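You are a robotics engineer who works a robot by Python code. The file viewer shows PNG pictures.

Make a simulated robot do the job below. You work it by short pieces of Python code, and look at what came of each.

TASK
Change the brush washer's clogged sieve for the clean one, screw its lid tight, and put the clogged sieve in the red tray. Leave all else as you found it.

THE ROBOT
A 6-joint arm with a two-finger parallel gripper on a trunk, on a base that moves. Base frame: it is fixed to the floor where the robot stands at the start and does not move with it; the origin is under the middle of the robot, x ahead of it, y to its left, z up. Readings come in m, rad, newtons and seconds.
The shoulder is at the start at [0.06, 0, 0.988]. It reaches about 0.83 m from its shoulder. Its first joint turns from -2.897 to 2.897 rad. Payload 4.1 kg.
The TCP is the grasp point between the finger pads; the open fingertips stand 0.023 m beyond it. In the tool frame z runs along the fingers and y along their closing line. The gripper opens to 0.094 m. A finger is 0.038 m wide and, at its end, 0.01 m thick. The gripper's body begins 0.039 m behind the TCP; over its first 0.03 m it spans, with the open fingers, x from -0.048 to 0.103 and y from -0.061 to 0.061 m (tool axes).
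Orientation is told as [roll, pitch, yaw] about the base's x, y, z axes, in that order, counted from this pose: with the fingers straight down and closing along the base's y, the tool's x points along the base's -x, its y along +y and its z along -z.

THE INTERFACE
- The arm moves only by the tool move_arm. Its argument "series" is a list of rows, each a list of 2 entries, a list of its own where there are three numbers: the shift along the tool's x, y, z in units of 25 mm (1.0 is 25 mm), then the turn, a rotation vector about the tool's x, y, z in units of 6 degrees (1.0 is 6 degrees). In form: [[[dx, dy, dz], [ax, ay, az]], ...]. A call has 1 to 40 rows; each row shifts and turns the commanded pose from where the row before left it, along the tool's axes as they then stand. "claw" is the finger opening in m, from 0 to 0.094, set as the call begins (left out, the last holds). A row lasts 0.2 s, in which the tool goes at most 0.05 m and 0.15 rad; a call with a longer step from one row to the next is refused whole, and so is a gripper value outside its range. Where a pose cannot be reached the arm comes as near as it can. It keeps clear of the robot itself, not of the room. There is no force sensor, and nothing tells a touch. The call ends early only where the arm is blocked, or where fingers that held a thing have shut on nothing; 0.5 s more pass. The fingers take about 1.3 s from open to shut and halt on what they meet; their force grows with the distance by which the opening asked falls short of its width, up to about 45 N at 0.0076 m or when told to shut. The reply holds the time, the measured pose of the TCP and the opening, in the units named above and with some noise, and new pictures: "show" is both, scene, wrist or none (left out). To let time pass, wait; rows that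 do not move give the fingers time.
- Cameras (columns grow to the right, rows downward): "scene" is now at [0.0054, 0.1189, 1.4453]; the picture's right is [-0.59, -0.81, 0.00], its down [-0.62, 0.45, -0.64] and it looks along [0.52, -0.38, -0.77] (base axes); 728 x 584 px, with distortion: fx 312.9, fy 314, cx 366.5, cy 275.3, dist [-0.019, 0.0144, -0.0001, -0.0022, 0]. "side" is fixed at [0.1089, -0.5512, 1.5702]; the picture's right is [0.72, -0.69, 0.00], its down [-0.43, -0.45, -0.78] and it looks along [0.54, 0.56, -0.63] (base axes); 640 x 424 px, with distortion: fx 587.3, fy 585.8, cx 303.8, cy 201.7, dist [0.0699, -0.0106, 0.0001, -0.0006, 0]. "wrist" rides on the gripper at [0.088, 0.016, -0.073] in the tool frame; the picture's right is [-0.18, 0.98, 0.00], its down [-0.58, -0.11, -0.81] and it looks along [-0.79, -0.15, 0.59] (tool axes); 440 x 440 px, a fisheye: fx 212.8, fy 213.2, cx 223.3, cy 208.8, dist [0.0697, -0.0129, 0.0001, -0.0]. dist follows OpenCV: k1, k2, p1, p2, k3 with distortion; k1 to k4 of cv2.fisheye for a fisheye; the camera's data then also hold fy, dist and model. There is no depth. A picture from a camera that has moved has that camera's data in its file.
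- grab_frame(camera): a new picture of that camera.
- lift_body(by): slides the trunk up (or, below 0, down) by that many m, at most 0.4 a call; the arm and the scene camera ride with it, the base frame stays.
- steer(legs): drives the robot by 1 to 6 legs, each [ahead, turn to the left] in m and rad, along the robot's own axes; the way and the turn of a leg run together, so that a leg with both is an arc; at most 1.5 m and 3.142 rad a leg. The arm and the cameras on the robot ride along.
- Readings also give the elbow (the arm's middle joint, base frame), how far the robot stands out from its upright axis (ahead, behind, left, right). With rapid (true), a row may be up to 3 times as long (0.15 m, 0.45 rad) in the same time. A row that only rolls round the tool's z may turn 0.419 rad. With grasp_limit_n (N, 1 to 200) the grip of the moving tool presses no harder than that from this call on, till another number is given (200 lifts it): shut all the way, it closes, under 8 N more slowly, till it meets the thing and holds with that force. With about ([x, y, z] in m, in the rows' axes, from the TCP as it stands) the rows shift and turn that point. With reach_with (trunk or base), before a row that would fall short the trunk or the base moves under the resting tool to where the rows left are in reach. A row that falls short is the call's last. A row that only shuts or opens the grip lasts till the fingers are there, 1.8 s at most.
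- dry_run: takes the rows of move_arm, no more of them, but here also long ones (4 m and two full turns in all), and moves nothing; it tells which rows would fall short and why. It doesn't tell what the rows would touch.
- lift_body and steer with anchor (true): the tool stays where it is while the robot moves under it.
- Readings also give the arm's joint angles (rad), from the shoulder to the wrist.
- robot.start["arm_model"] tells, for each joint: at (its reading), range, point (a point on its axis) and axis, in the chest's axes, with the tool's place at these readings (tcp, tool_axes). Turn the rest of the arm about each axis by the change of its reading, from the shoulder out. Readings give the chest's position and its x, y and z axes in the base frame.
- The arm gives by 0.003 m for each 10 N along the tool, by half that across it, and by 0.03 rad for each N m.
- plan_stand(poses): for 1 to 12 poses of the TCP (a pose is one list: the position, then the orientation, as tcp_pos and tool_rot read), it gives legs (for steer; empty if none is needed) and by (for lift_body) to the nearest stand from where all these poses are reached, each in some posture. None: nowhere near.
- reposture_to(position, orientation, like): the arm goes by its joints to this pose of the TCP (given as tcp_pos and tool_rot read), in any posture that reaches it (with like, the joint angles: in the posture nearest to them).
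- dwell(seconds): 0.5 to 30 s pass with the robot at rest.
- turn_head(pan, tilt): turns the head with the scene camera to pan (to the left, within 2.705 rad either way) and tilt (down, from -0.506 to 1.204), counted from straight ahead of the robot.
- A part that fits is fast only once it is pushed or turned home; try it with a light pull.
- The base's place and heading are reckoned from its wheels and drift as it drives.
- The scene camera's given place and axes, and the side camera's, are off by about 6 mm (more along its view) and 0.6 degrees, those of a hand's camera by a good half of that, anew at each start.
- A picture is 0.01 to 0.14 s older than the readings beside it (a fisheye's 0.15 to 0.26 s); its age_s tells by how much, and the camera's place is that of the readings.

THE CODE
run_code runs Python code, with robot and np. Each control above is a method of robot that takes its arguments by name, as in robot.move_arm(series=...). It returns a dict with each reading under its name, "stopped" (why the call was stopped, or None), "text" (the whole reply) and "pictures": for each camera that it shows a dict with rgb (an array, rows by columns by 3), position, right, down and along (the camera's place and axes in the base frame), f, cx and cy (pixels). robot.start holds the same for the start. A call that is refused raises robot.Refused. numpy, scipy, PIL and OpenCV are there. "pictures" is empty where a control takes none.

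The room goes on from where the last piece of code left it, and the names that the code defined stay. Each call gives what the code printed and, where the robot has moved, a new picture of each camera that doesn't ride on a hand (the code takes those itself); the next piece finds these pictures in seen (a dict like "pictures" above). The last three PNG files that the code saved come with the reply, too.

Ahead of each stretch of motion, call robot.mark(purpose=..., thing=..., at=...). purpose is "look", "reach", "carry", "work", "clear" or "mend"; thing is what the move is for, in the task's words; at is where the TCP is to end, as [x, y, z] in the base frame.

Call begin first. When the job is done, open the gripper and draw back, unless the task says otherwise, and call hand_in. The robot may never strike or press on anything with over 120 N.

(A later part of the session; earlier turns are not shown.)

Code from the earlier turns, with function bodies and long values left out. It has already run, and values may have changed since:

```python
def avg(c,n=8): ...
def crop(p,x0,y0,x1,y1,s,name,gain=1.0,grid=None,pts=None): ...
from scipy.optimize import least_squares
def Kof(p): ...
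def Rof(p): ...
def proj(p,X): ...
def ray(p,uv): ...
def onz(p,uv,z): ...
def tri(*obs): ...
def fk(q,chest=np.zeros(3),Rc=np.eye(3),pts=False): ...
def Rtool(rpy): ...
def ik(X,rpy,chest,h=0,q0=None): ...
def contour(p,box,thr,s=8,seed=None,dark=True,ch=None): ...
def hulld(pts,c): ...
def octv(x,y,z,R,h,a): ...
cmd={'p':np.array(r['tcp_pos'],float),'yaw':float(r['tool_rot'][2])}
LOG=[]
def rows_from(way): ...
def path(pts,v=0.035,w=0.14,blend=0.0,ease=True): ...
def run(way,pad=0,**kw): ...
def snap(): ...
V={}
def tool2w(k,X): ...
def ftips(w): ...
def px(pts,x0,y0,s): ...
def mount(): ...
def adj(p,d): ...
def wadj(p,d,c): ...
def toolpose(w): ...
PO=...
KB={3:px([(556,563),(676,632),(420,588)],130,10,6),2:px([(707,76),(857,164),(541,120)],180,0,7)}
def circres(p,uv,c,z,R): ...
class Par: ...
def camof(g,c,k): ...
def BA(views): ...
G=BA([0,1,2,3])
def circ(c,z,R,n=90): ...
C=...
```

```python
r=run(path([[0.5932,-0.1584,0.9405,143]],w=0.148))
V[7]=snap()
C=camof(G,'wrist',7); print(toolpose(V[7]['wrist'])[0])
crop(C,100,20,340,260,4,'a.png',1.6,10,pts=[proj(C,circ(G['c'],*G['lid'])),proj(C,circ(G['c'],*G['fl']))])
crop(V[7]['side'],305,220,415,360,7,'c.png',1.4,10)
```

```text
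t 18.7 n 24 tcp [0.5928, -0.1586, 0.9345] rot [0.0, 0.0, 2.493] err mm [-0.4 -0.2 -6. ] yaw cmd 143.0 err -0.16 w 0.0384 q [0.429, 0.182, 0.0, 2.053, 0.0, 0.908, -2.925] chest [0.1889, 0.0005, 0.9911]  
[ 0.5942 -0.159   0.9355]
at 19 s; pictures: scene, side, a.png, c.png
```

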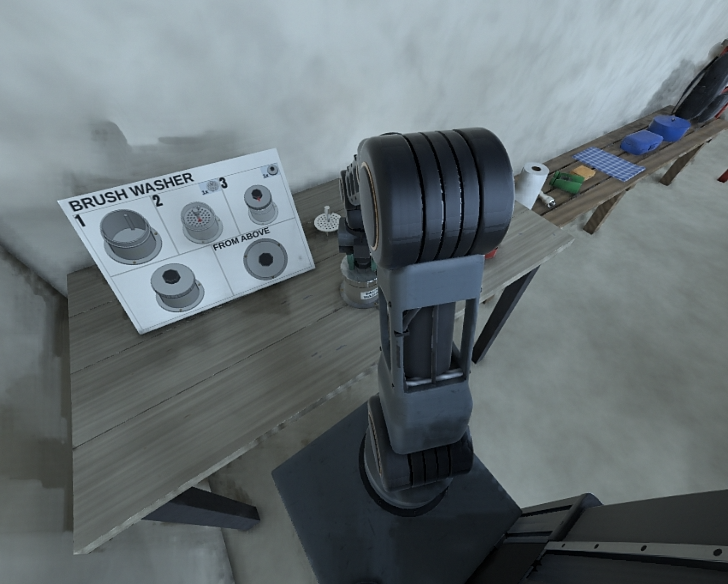

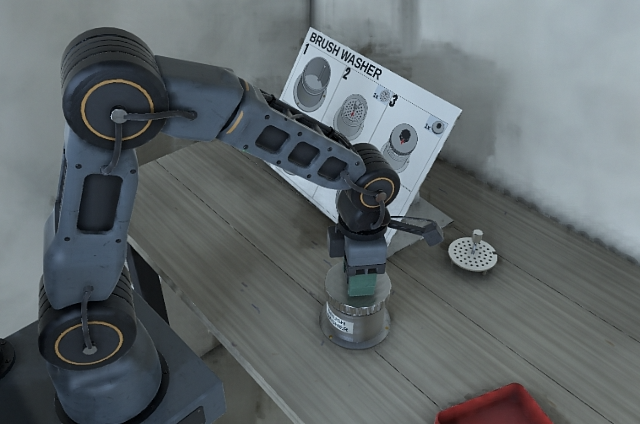

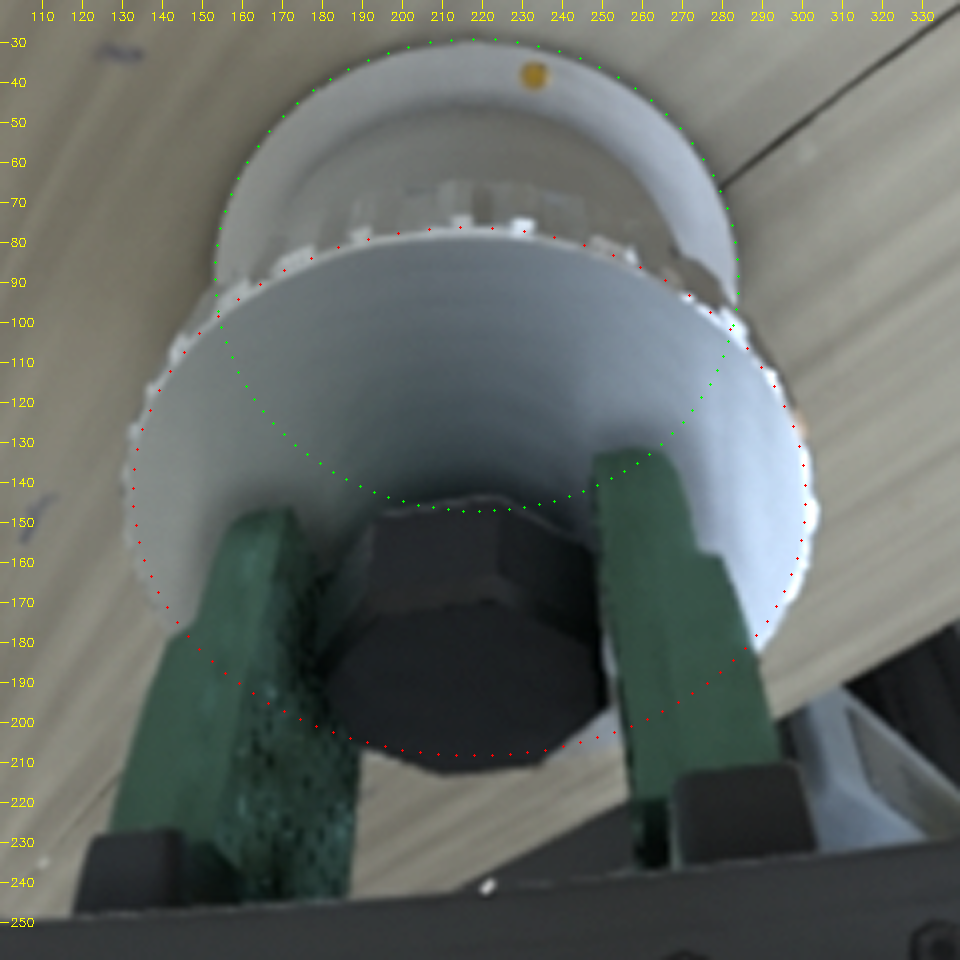

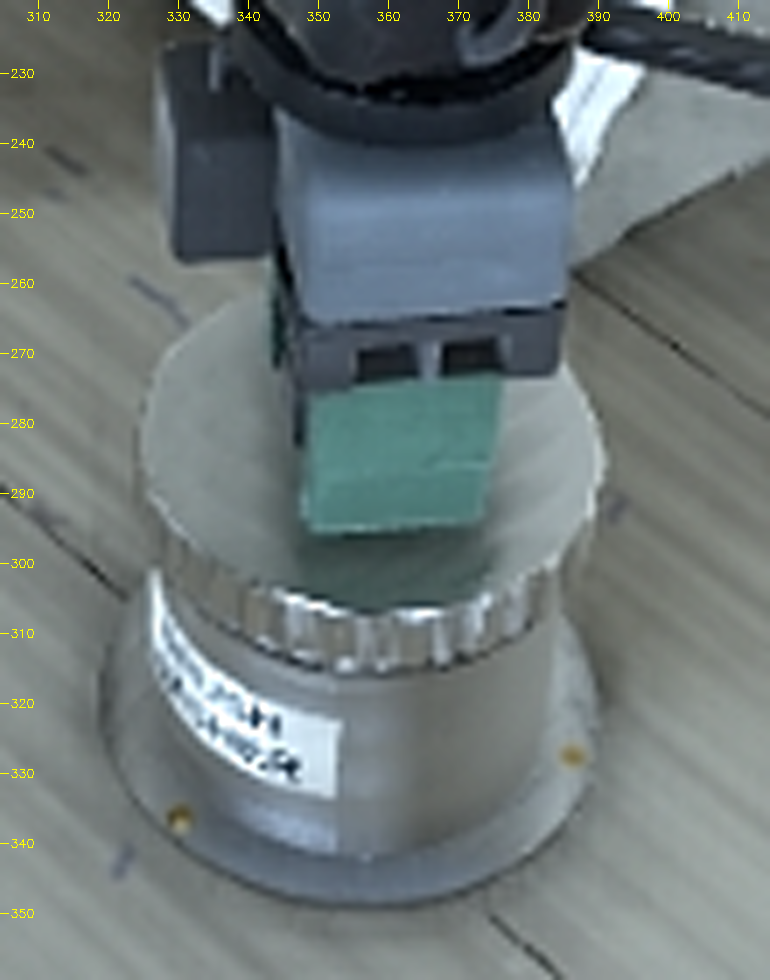

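```python
CH=np.array([0.1878,-0.001,0.9916])
def fkr(r): return fk(r['joint angles'],CH)[0]
for c,r in LOG: print(c['p'],fkr(r),r['tcp_pos'])
robot.mark(purpose='reach',thing="brush washer's lid",at=[0.5932,-0.1584,0.937])
w0=np.r_[cmd['p'],cmd['yaw']]
ys=np.r_[135.5,120.5,np.linspace(99,-62,8),-75,-82]
way=[w0]+[np.r_[0.5932,-0.1584,0.937,np.radians(y)] for y in ys]
r=run(way,claw=0.056)
V[8]=snap()
C=camof(G,'wrist',8); print(toolpose(V[8]['wrist'])[0],fkr(r))
crop(C,100,20,340,260,4,'a.png',1.6,10,pts=[proj(C,circ(G['c'],*G['lid'])),proj(C,circ(G['c'],*G['fl']))])
```

```text
[ 0.555 -0.215  1.01 ] [ 0.5551 -0.2149  1.0049] [0.5545, -0.2143, 1.0075]
[ 0.591 -0.157  0.975] [ 0.592  -0.1584  0.972 ] [0.5912, -0.1574, 0.9744]
[ 0.5932 -0.1584  0.9345] [ 0.5933 -0.159   0.9304] [0.5932, -0.1578, 0.9335]
[ 0.5932 -0.1584  0.9345] [ 0.5934 -0.1589  0.9304] [0.5933, -0.1577, 0.9334]
[ 0.5932 -0.1584  0.936 ] [ 0.5931 -0.1585  0.9308] [0.5942, -0.1582, 0.9345]
[ 0.5932 -0.1584  0.9405] [ 0.593  -0.1589  0.933 ] [0.5928, -0.1586, 0.9345]
t 22.1 n 13 tcp [0.593, -0.1598, 0.9356] rot [-0.004, 0.0, -1.431] err mm [-0.2 -1.4 -1.4] yaw cmd -82.0 err 0.01 w 0.0565 q [0.431, 0.187, 0.0, 2.044, 0.0, 0.915, 0.997] chest [0.1886, 0.0004, 0.9911]  
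[ 0.5947 -0.1594  0.9349] [ 0.5941 -0.1601  0.9337]
at 22 s; pictures: scene, side, a.png
```

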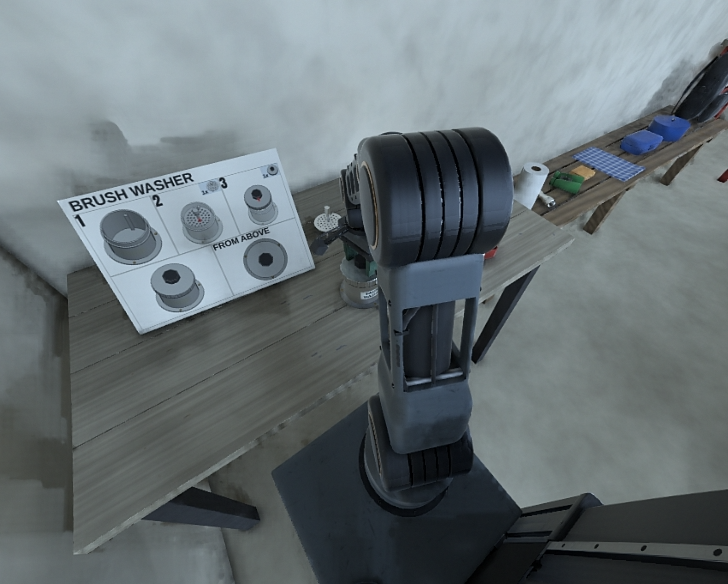

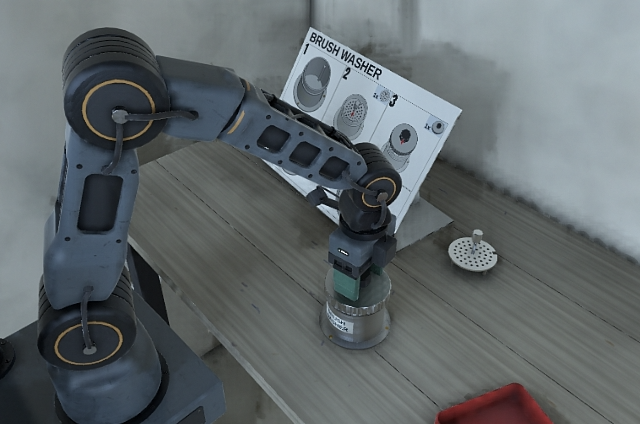

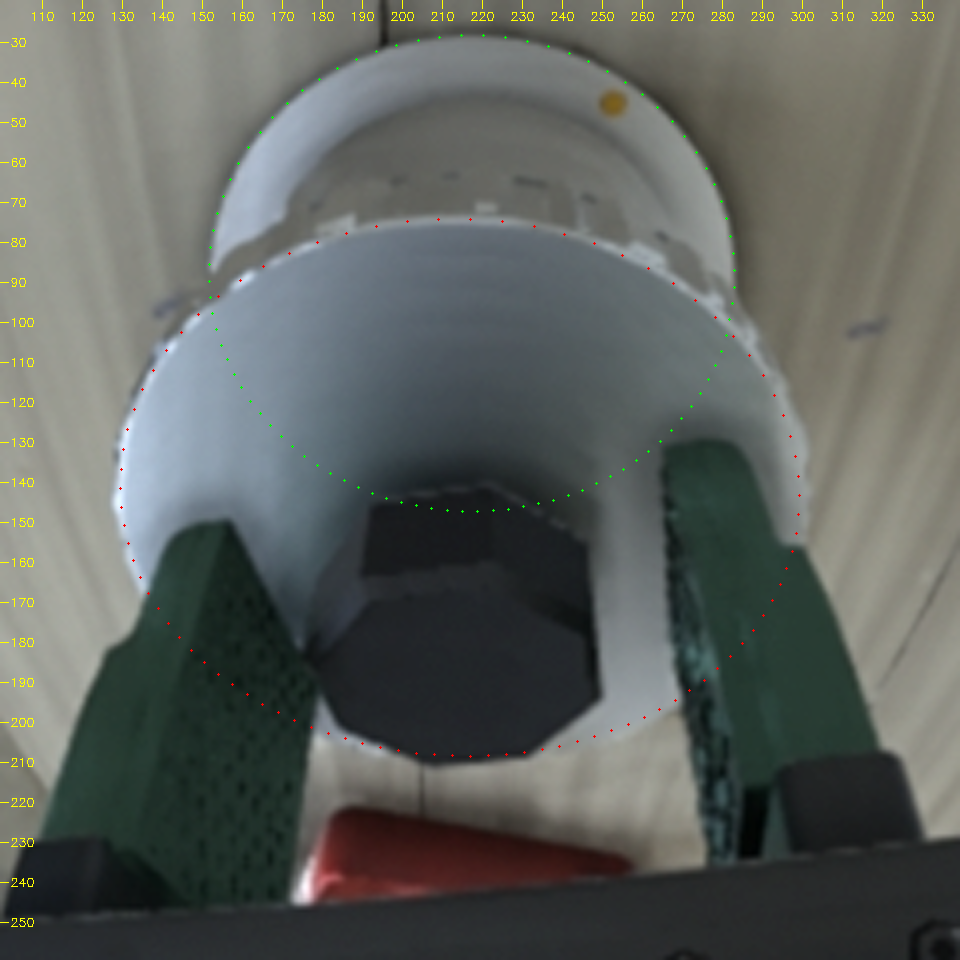

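```python
r=run([],pad=1,claw=0.0); z0=fkr(r)[2]
V[9]=snap()
robot.mark(purpose='work',thing="brush washer's lid",at=[0.5932,-0.1584,0.943])
for y,z in((-10,0.9425),(75,0.9435),(143,0.944)):
    r=run(path([[0.5932,-0.1584,z,y]],w=0.148)); rise=fkr(r)[2]-z0; print('rise',rise,'cmd',z-0.937)
    if rise>z-0.937-0.002 or r['stopped']: break
V[10]=snap()
C=camof(G,'wrist',10)
crop(C,100,20,340,260,4,'a.png',1.6,10,pts=[proj(C,circ(G['c'],*G['lid'])),proj(C,circ(G['c'],*G['fl']))])
crop(V[10]['side'],305,220,415,360,7,'c.png',1.4,10)
```

```text
t 23.3 n 1 tcp [0.5934, -0.1588, 0.9376] rot [-0.006, -0.001, -1.43] err mm [ 0.2 -0.4  0.6] yaw cmd -82.0 err 0.07 w 0.0383 q [0.429, 0.185, 0.0, 2.047, -0.003, 0.915, 1.0] chest [0.1884, 0.0006, 0.9911]  
t 25.7 n 10 tcp [0.5943, -0.159, 0.9363] rot [-0.007, 0.003, -0.173] err mm [ 1.1 -0.6 -6.2] yaw cmd -10.0 err 0.09 w 0.0383 q [0.428, 0.182, 0.0, 2.049, -0.005, 0.911, -0.253] chest [0.1891, 0.0007, 0.9911]  
rise 0.0005644371010625759 cmd 0.005499999999999949
t 28.4 n 12 tcp [0.5935, -0.1569, 0.9378] rot [-0.003, 0.0, 1.316] err mm [ 0.3  1.5 -5.7] yaw cmd 75.0 err 0.40 w 0.0383 q [0.428, 0.176, 0.0, 2.054, 0.002, 0.909, -1.747] chest [0.1889, 0.0008, 0.9911]  
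rise 0.0013995524513459312 cmd 0.00649999999999995
t 30.7 n 10 tcp [0.5924, -0.1575, 0.9385] rot [-0.001, -0.009, 2.504] err mm [-0.8  0.9 -5.5] yaw cmd 143.0 err 0.47 w 0.0383 q [0.431, 0.178, 0.0, 2.049, 0.005, 0.922, -2.939] chest [0.1886, 0.0006, 0.9911]  
rise 0.0020892905328327993 cmd 0.006999999999999895
at 31 s; pictures: scene, side, a.png, c.png
```

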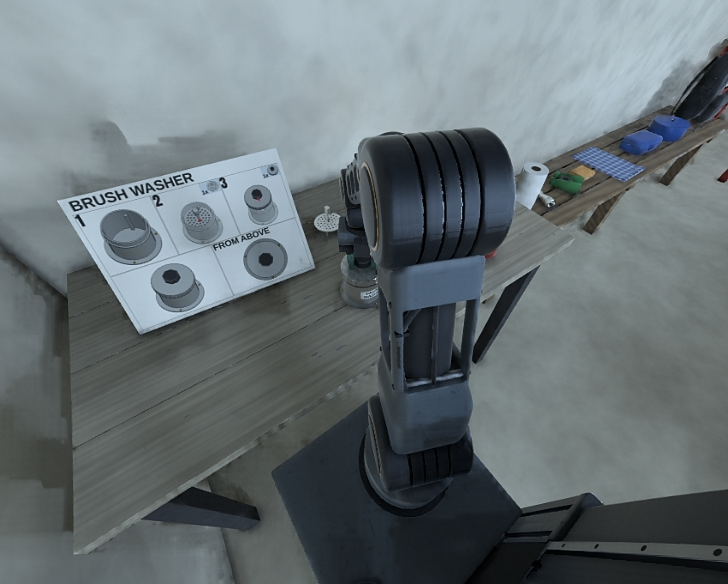

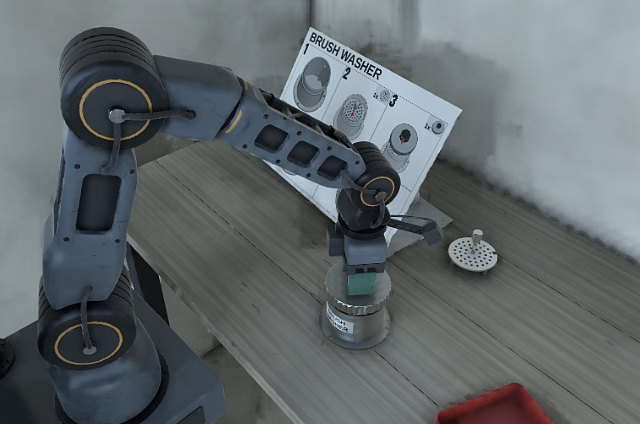

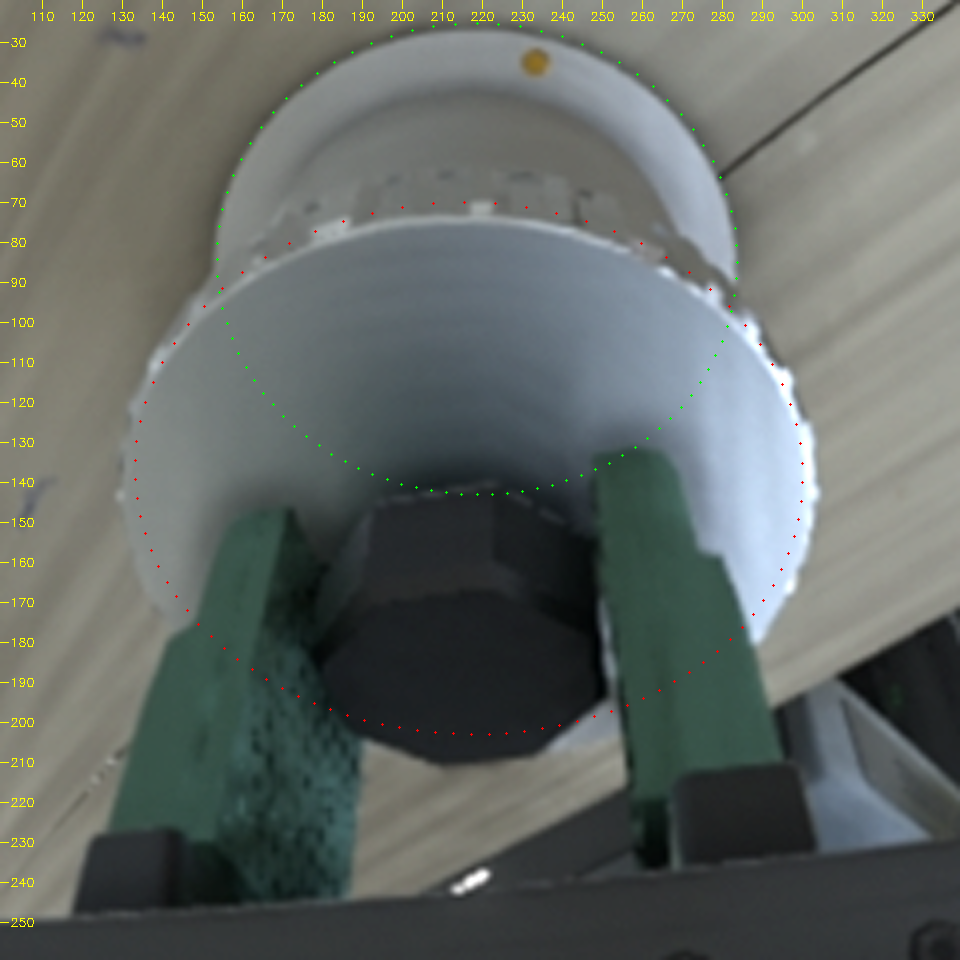

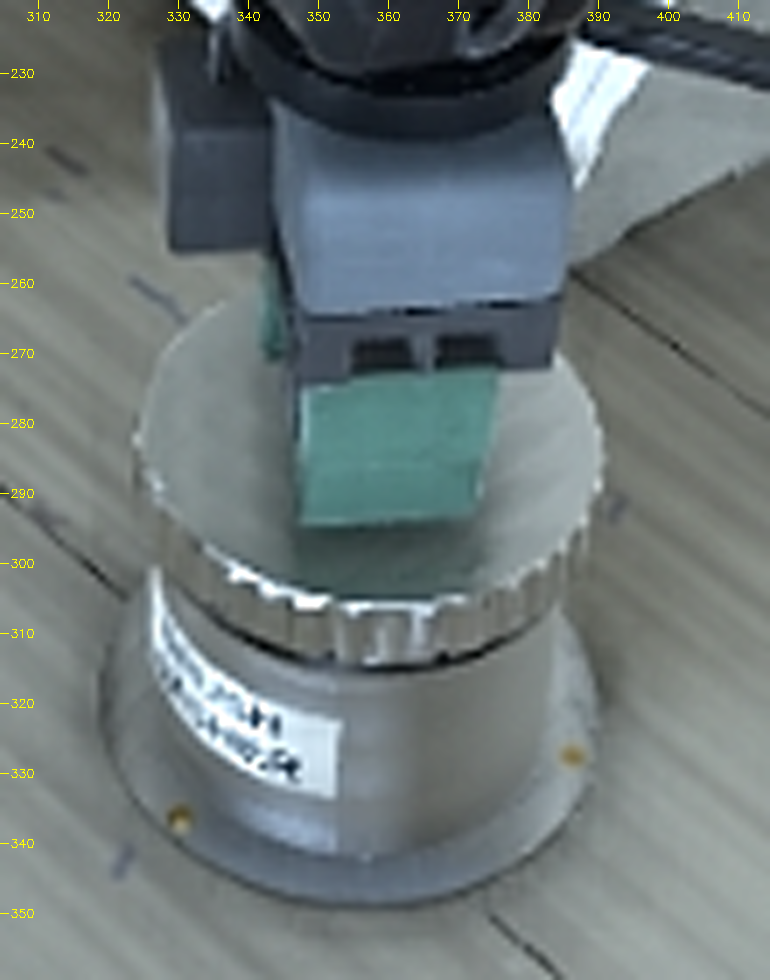

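```python
robot.mark(purpose='reach',thing="brush washer's lid",at=[0.5928,-0.158,0.939])
w0=np.r_[cmd['p'],cmd['yaw']]
ys=np.r_[135.5,120.5,np.linspace(99,-152,12),-165,-172]
way=[w0]+[np.r_[0.5928,-0.158,0.939,np.radians(y)] for y in ys]
r=run(way,claw=0.056); print(fkr(r))
V[11]=snap()
r=run([],pad=1,claw=0.0); z0=fkr(r)[2]; print(fkr(r))
V[12]=snap()
assert 0.036<r['gripper_width']<0.0395
robot.mark(purpose='work',thing="brush washer's lid",at=[0.5928,-0.158,0.945])
for y,z in((-120,0.944),(-50,0.9447),(40,0.9455),(143,0.9465)):
    r=run(path([[0.5928,-0.158,z,y]],w=0.148)); rise=fkr(r)[2]-z0; print('rise',rise,'cmd',z-0.939,fkr(r))
    if rise>z-0.939-0.0025 or r['stopped']: break
V[13]=snap()
C=camof(G,'wrist',13)
crop(C,100,20,340,260,4,'a.png',1.6,10,pts=[proj(C,circ(G['c'],*G['lid'])),proj(C,circ(G['c'],*G['fl']))])
crop(V[13]['side'],305,220,415,360,7,'c.png',1.4,10)
```

```text
t 35.1 n 17 tcp [0.5926, -0.1588, 0.938] rot [0.0, 0.0, -3.005] err mm [-0.2 -0.8 -1. ] yaw cmd -172.0 err -0.17 w 0.0563 q [0.428, 0.18, 0.0, 2.047, -0.002, 0.918, 2.576] chest [0.1886, 0.0005, 0.9911]  
[ 0.5935 -0.1589  0.9355]
t 36.1 n 1 tcp [0.5925, -0.1585, 0.9379] rot [0.0, -0.003, -3.003] err mm [-0.3 -0.5 -1.1] yaw cmd -172.0 err -0.06 w 0.0382 q [0.428, 0.18, 0.0, 2.046, -0.002, 0.918, 2.573] chest [0.1884, 0.0006, 0.9911]  
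[ 0.5938 -0.1591  0.9357]
t 38.1 n 8 tcp [0.5941, -0.1595, 0.9437] rot [0.0, -0.005, -2.091] err mm [ 1.3 -1.5 -0.3] yaw cmd -120.0 err 0.19 w 0.0382 q [0.428, 0.171, 0.0, 2.039, -0.005, 0.932, 1.665] chest [0.1887, 0.0005, 0.9911]  
rise 0.005461954958268622 cmd 0.0050000000000000044 [ 0.594  -0.1596  0.9412]
at 38 s; pictures: scene, side, a.png, c.png
```

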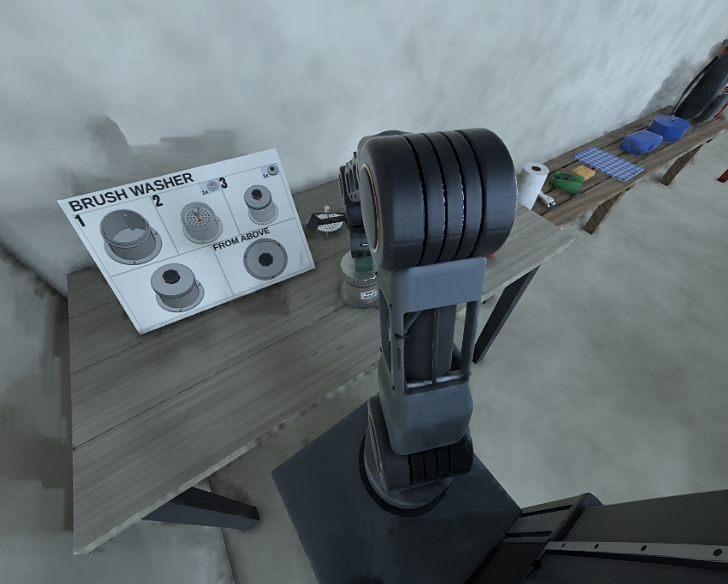

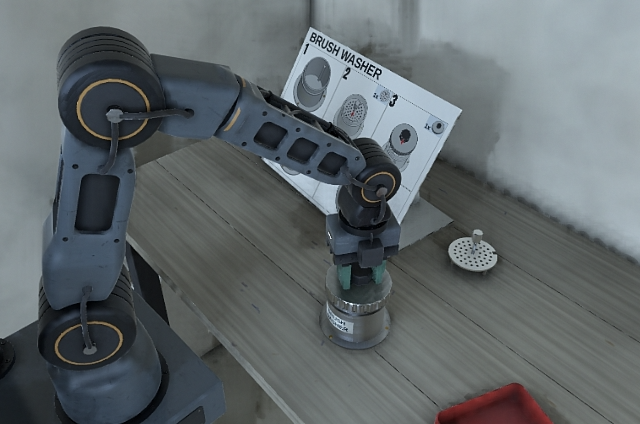

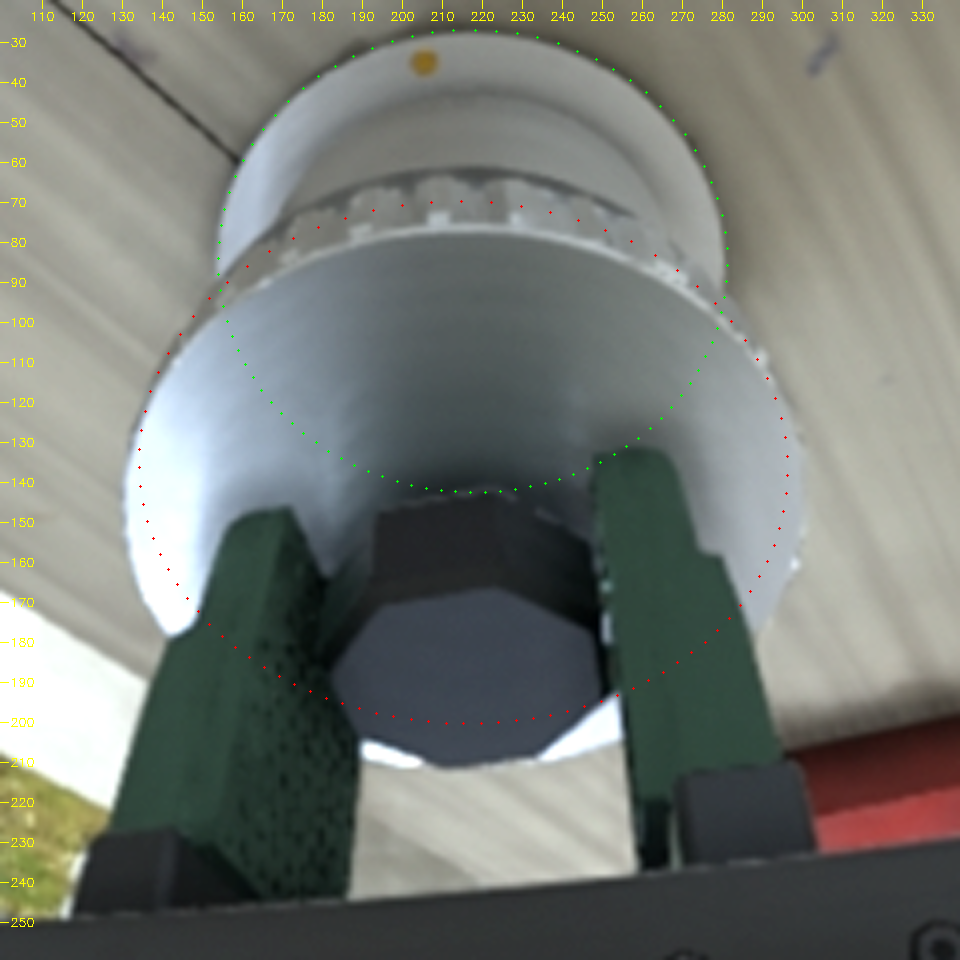

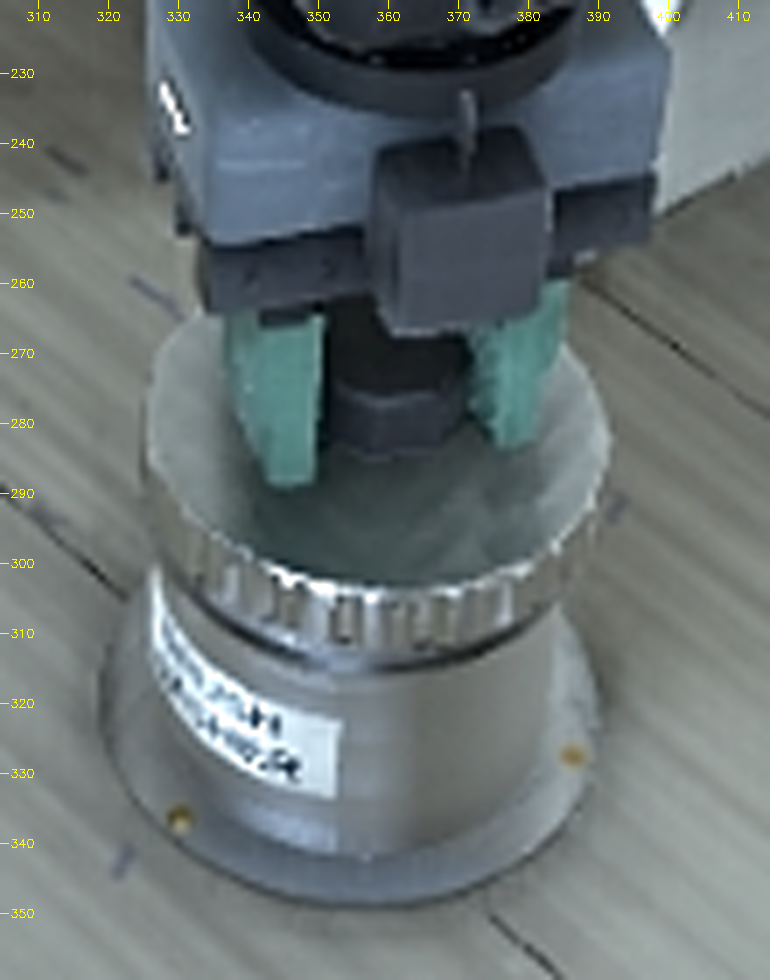

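```python
Cs=camof(G,'side',0); d=Cs['position'][:2]-G['c']; d/=np.linalg.norm(d)
for z in (0.9075,0.892,0.890,0.888,0.886): print(z,proj(Cs,np.r_[G['c']+0.051*d,z]))
robot.mark(purpose='carry',thing="brush washer's lid",at=[0.705,-0.32,0.863])
r=run(path([[0.5928,-0.158,0.995,-120],[0.705,-0.32,0.975,-100],[0.705,-0.32,0.872,-100]],v=0.03,blend=0.04))
V[14]=snap()
crop(V[14]['side'],305,250,410,360,9,'a.png',1.5,10)
crop(V[14]['scene'],330,240,400,320,12,'b.png',1.5,10)
crop(V[14]['wrist'],0,0,440,440,2.5,'c.png',1.3,20)
```

```text
0.9075 [[355.0457 308.0073]]
0.892 [[354.5454 314.9166]]
0.89 [[354.4817 315.7974]]
0.888 [[354.4182 316.6758]]
0.886 [[354.3549 317.5517]]
t 41.0 n 12 tcp [0.7056, -0.3221, 0.8715] rot [0.002, 0.0, -1.743] err mm [ 0.6 -2.1 -0.5] yaw cmd -100.0 err 0.13 w 0.0382 q [0.613, 0.796, 0.0, 1.29, 0.002, 1.056, 1.129] chest [0.1887, 0.0004, 0.9911]
at 41 s; pictures: scene, side, a.png, b.png, c.png
```

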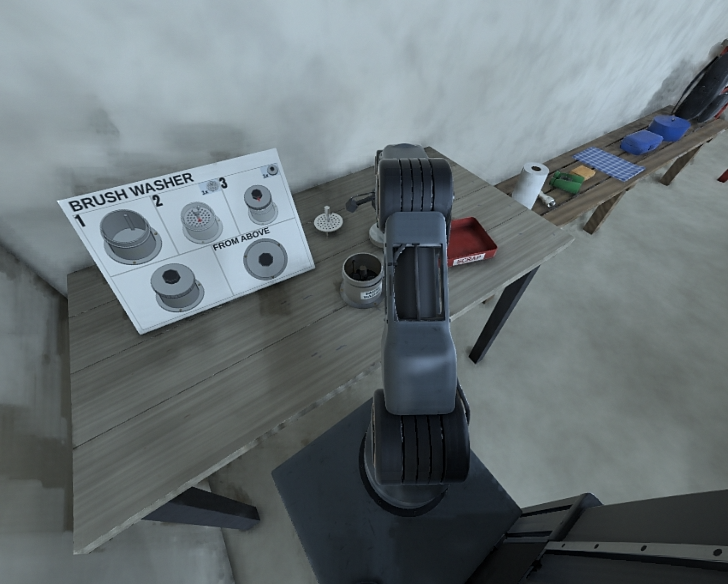

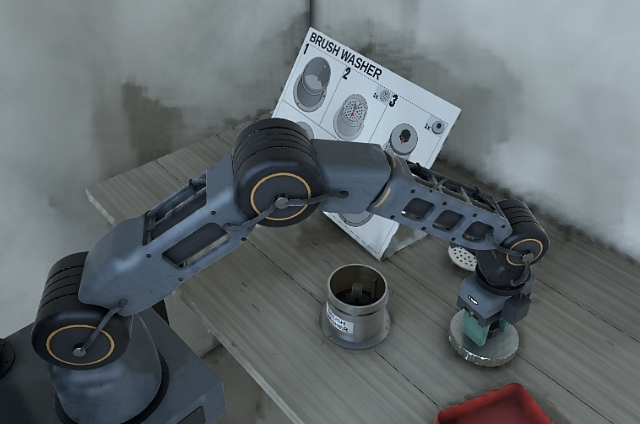

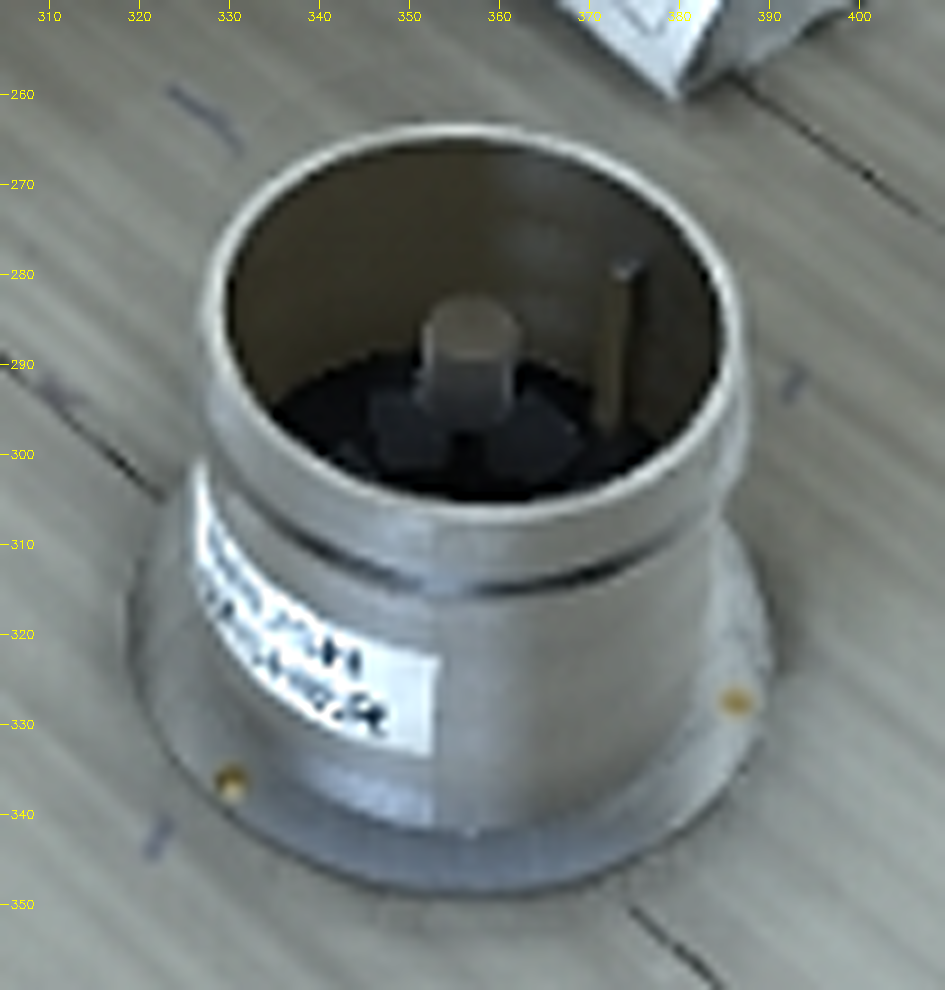

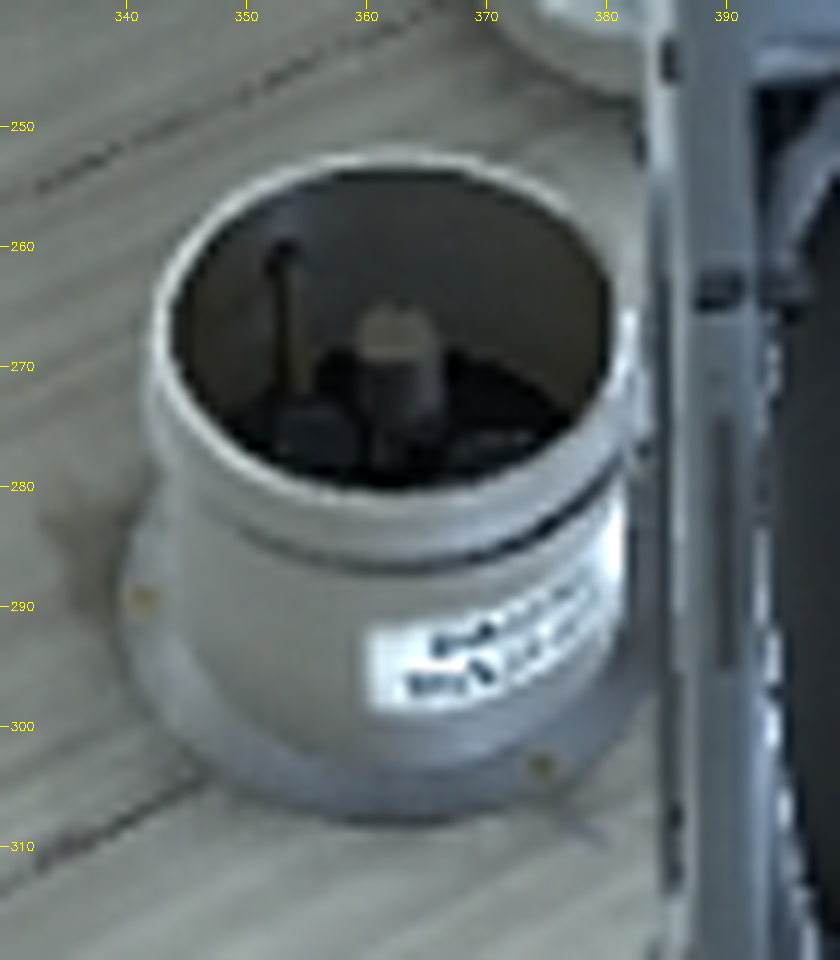

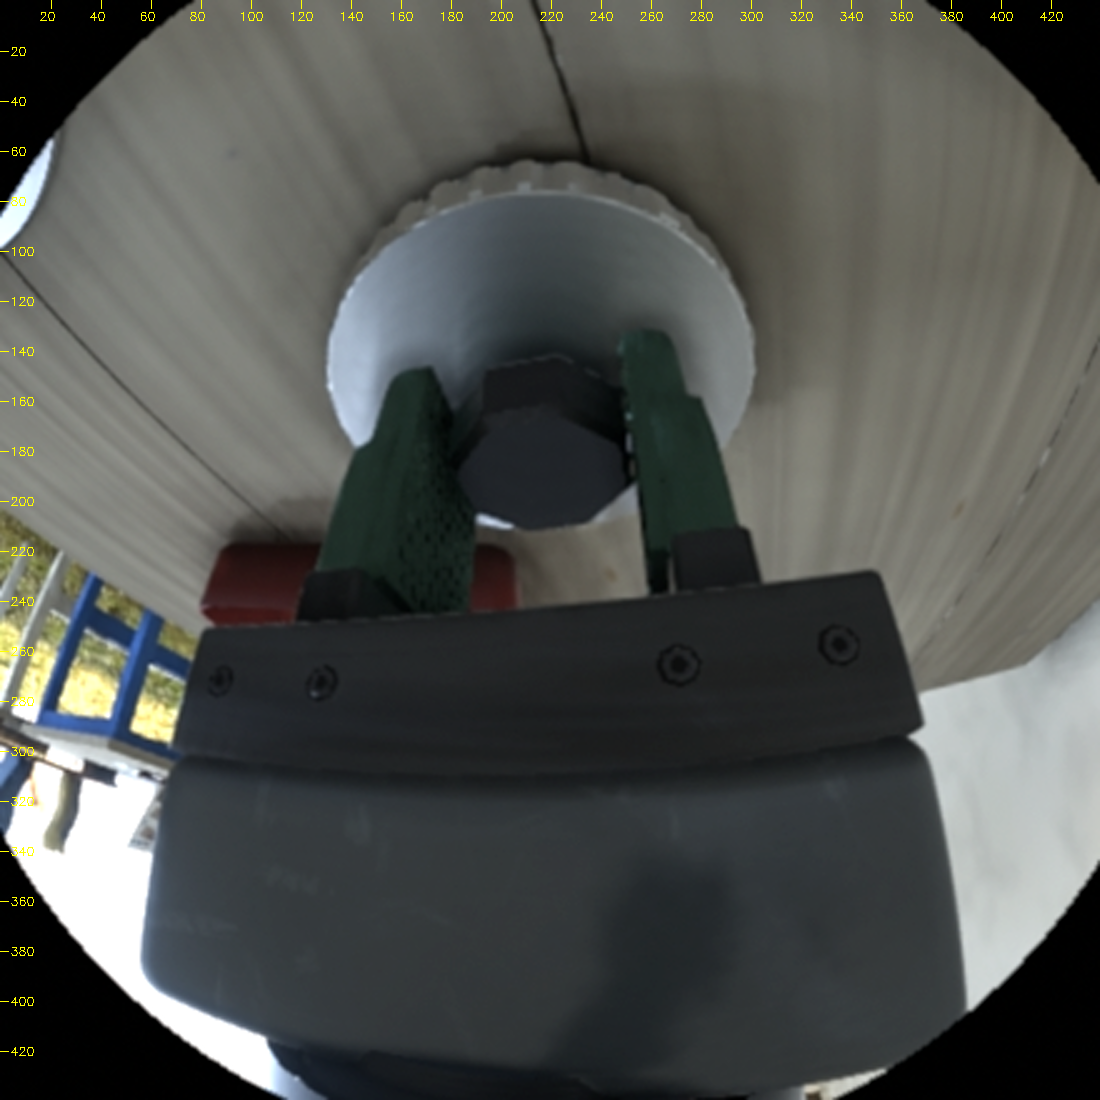

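```python
print(fkr(LOG[-1][1]))
r=run(path([[0.705,-0.32,0.8625,-100]],v=0.006)); print(fkr(r))
V[15]=snap()
V[15]['side']=avg('side',16);V[15]['scene']=avg('scene',16)
Cs=camof(G,'side',15);Cc=camof(G,'scene',15)
print('head',tri((Cs,(357.2,286.2)),(Cc,(362.4,267.3))))
print('ribtop',tri((Cs,(374.2,279.5)),(Cc,(353.3,260.7))))
print('ribbot',tri((Cs,(372,297.5)),(Cc,(353.8,272.5))))
RIM={('side',15):px([(470,130),(330,160),(240,230),(215,310),(250,410),(350,485),(490,512),(640,475),(735,350),(700,240),(600,160)],305,250,9),
('scene',15):px([(400,158),(270,185),(185,260),(163,335),(210,435),(390,500),(540,465),(622,340),(590,245),(510,183)],330,240,12)}
s=least_squares(lambda v:np.concatenate([circres(camof(G,c,k),uv,v[:2],v[2],v[3]) for (c,k),uv in RIM.items()]),[0.593,-0.158,0.9,0.045]);print(s.x,s.fun.std())
def gam(p,g=0.55): return 255*(p['rgbf']/255)**g
crop(Cs['rgbf'],322,260,392,312,16,'a.png',4.5,10)
crop(Cc['rgbf'],340,249,386,285,22,'b.png',4.5,10)
crop(Cs,430,280,540,380,8,'c.png',1.5,10)
```

```text
[ 0.7055 -0.3224  0.8697]
t 41.9 n 3 tcp [0.7067, -0.3219, 0.8652] rot [0.009, 0.002, -1.743] err mm [ 1.7 -1.9  2.7] yaw cmd -100.0 err 0.13 w 0.0382 q [0.613, 0.803, 0.0, 1.3, 0.007, 1.031, 1.126] chest [0.1876, 0.0015, 0.9908]  
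[ 0.7063 -0.3221  0.8627]
head (array([ 0.5942, -0.1594,  0.8999]), [[0.1, -0.1], [0.0, 0.1]])
ribtop (array([ 0.634 , -0.1608,  0.8867]), [[0.1, -0.1], [0.0, 0.1]])
ribbot (array([ 0.6335, -0.1603,  0.8439]), [[0.1, -0.1], [0.0, 0.1]])
[ 0.5941 -0.159   0.9032  0.0443] 0.17066449333655598
at 42 s; pictures: scene, side, a.png, b.png, c.png
```

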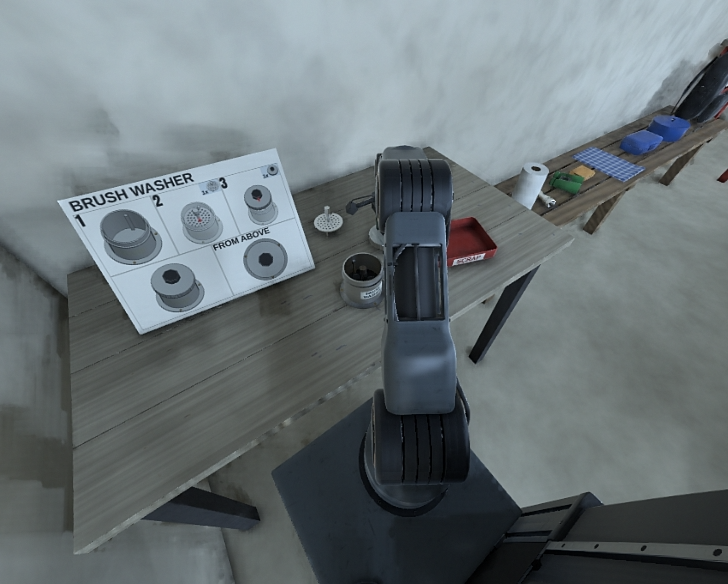

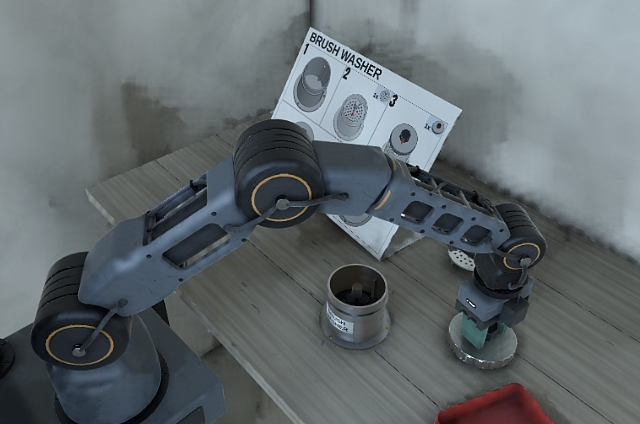

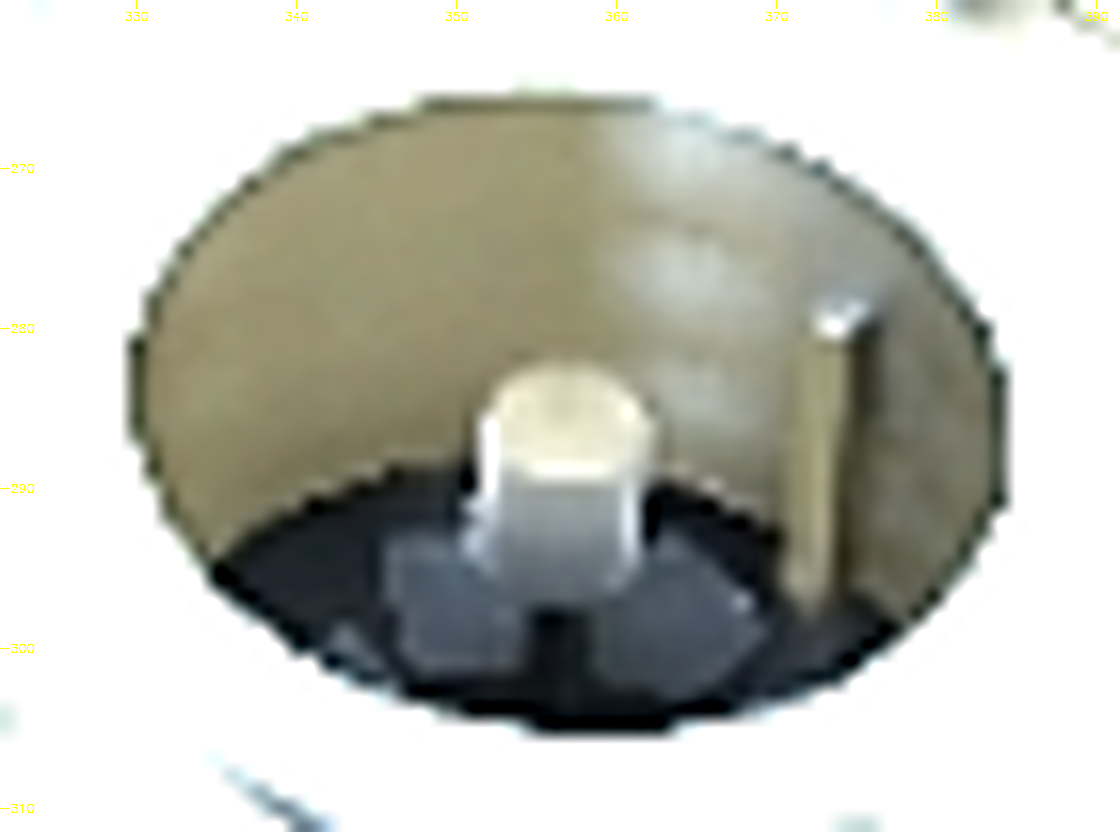

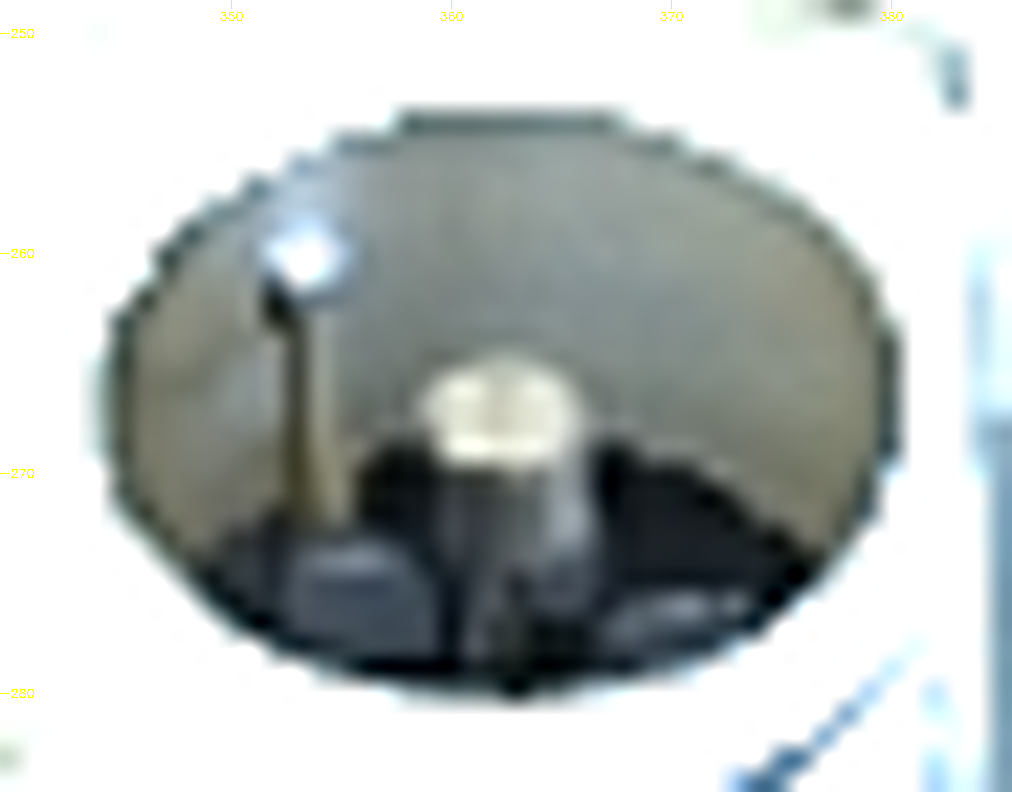

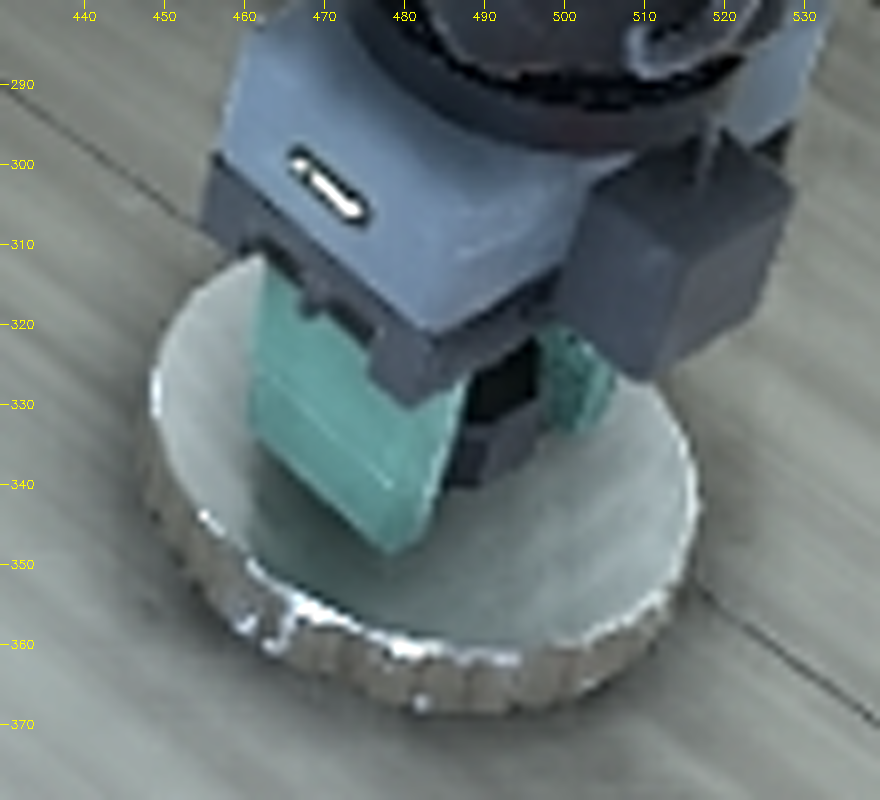

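```python
LIDPOSE=dict(cmd)
robot.mark(purpose='clear',thing="brush washer's lid",at=[0.70,-0.313,0.93])
w0=np.r_[cmd['p'],cmd['yaw']]
r=run([w0]+list(path([[0.705,-0.32,0.90,-100],[0.698,-0.31,0.935,-85]],v=0.03,blend=0.015)),claw=0.056)
V[16]=snap()
robot.mark(purpose='reach',thing="clogged sieve",at=[0.5932,-0.1584,0.904])
r=run(path([[0.665,-0.262,0.98,-55],[0.605,-0.175,0.975,-10],[0.5932,-0.1584,0.95,-2.5]],v=0.03,blend=0.03),claw=0.032)
V[17]=snap()
crop(V[16]['wrist'],0,0,440,440,2.5,'a.png',1.3,20)
crop(gam(V[17]['wrist']),130,10,310,210,6,'b.png',1.1,10)
```

```text
t 43.8 n 5 tcp [0.6965, -0.3109, 0.9353] rot [0.002, -0.004, -1.484] err mm [-1.5 -0.9  0.3] yaw cmd -85.0 err -0.03 w 0.0566 q [0.604, 0.667, 0.0, 1.316, -0.002, 1.155, 0.88] chest [0.1881, 0.0012, 0.9906]  
t 46.7 n 12 tcp [0.5956, -0.1602, 0.9493] rot [-0.001, 0.005, -0.04] err mm [ 2.4 -1.8 -0.7] yaw cmd -2.5 err 0.21 w 0.0325 q [0.428, 0.166, 0.0, 2.026, -0.002, 0.955, -0.386] chest [0.1881, 0.0013, 0.9906]
at 47 s; pictures: scene, side, a.png, b.png
```

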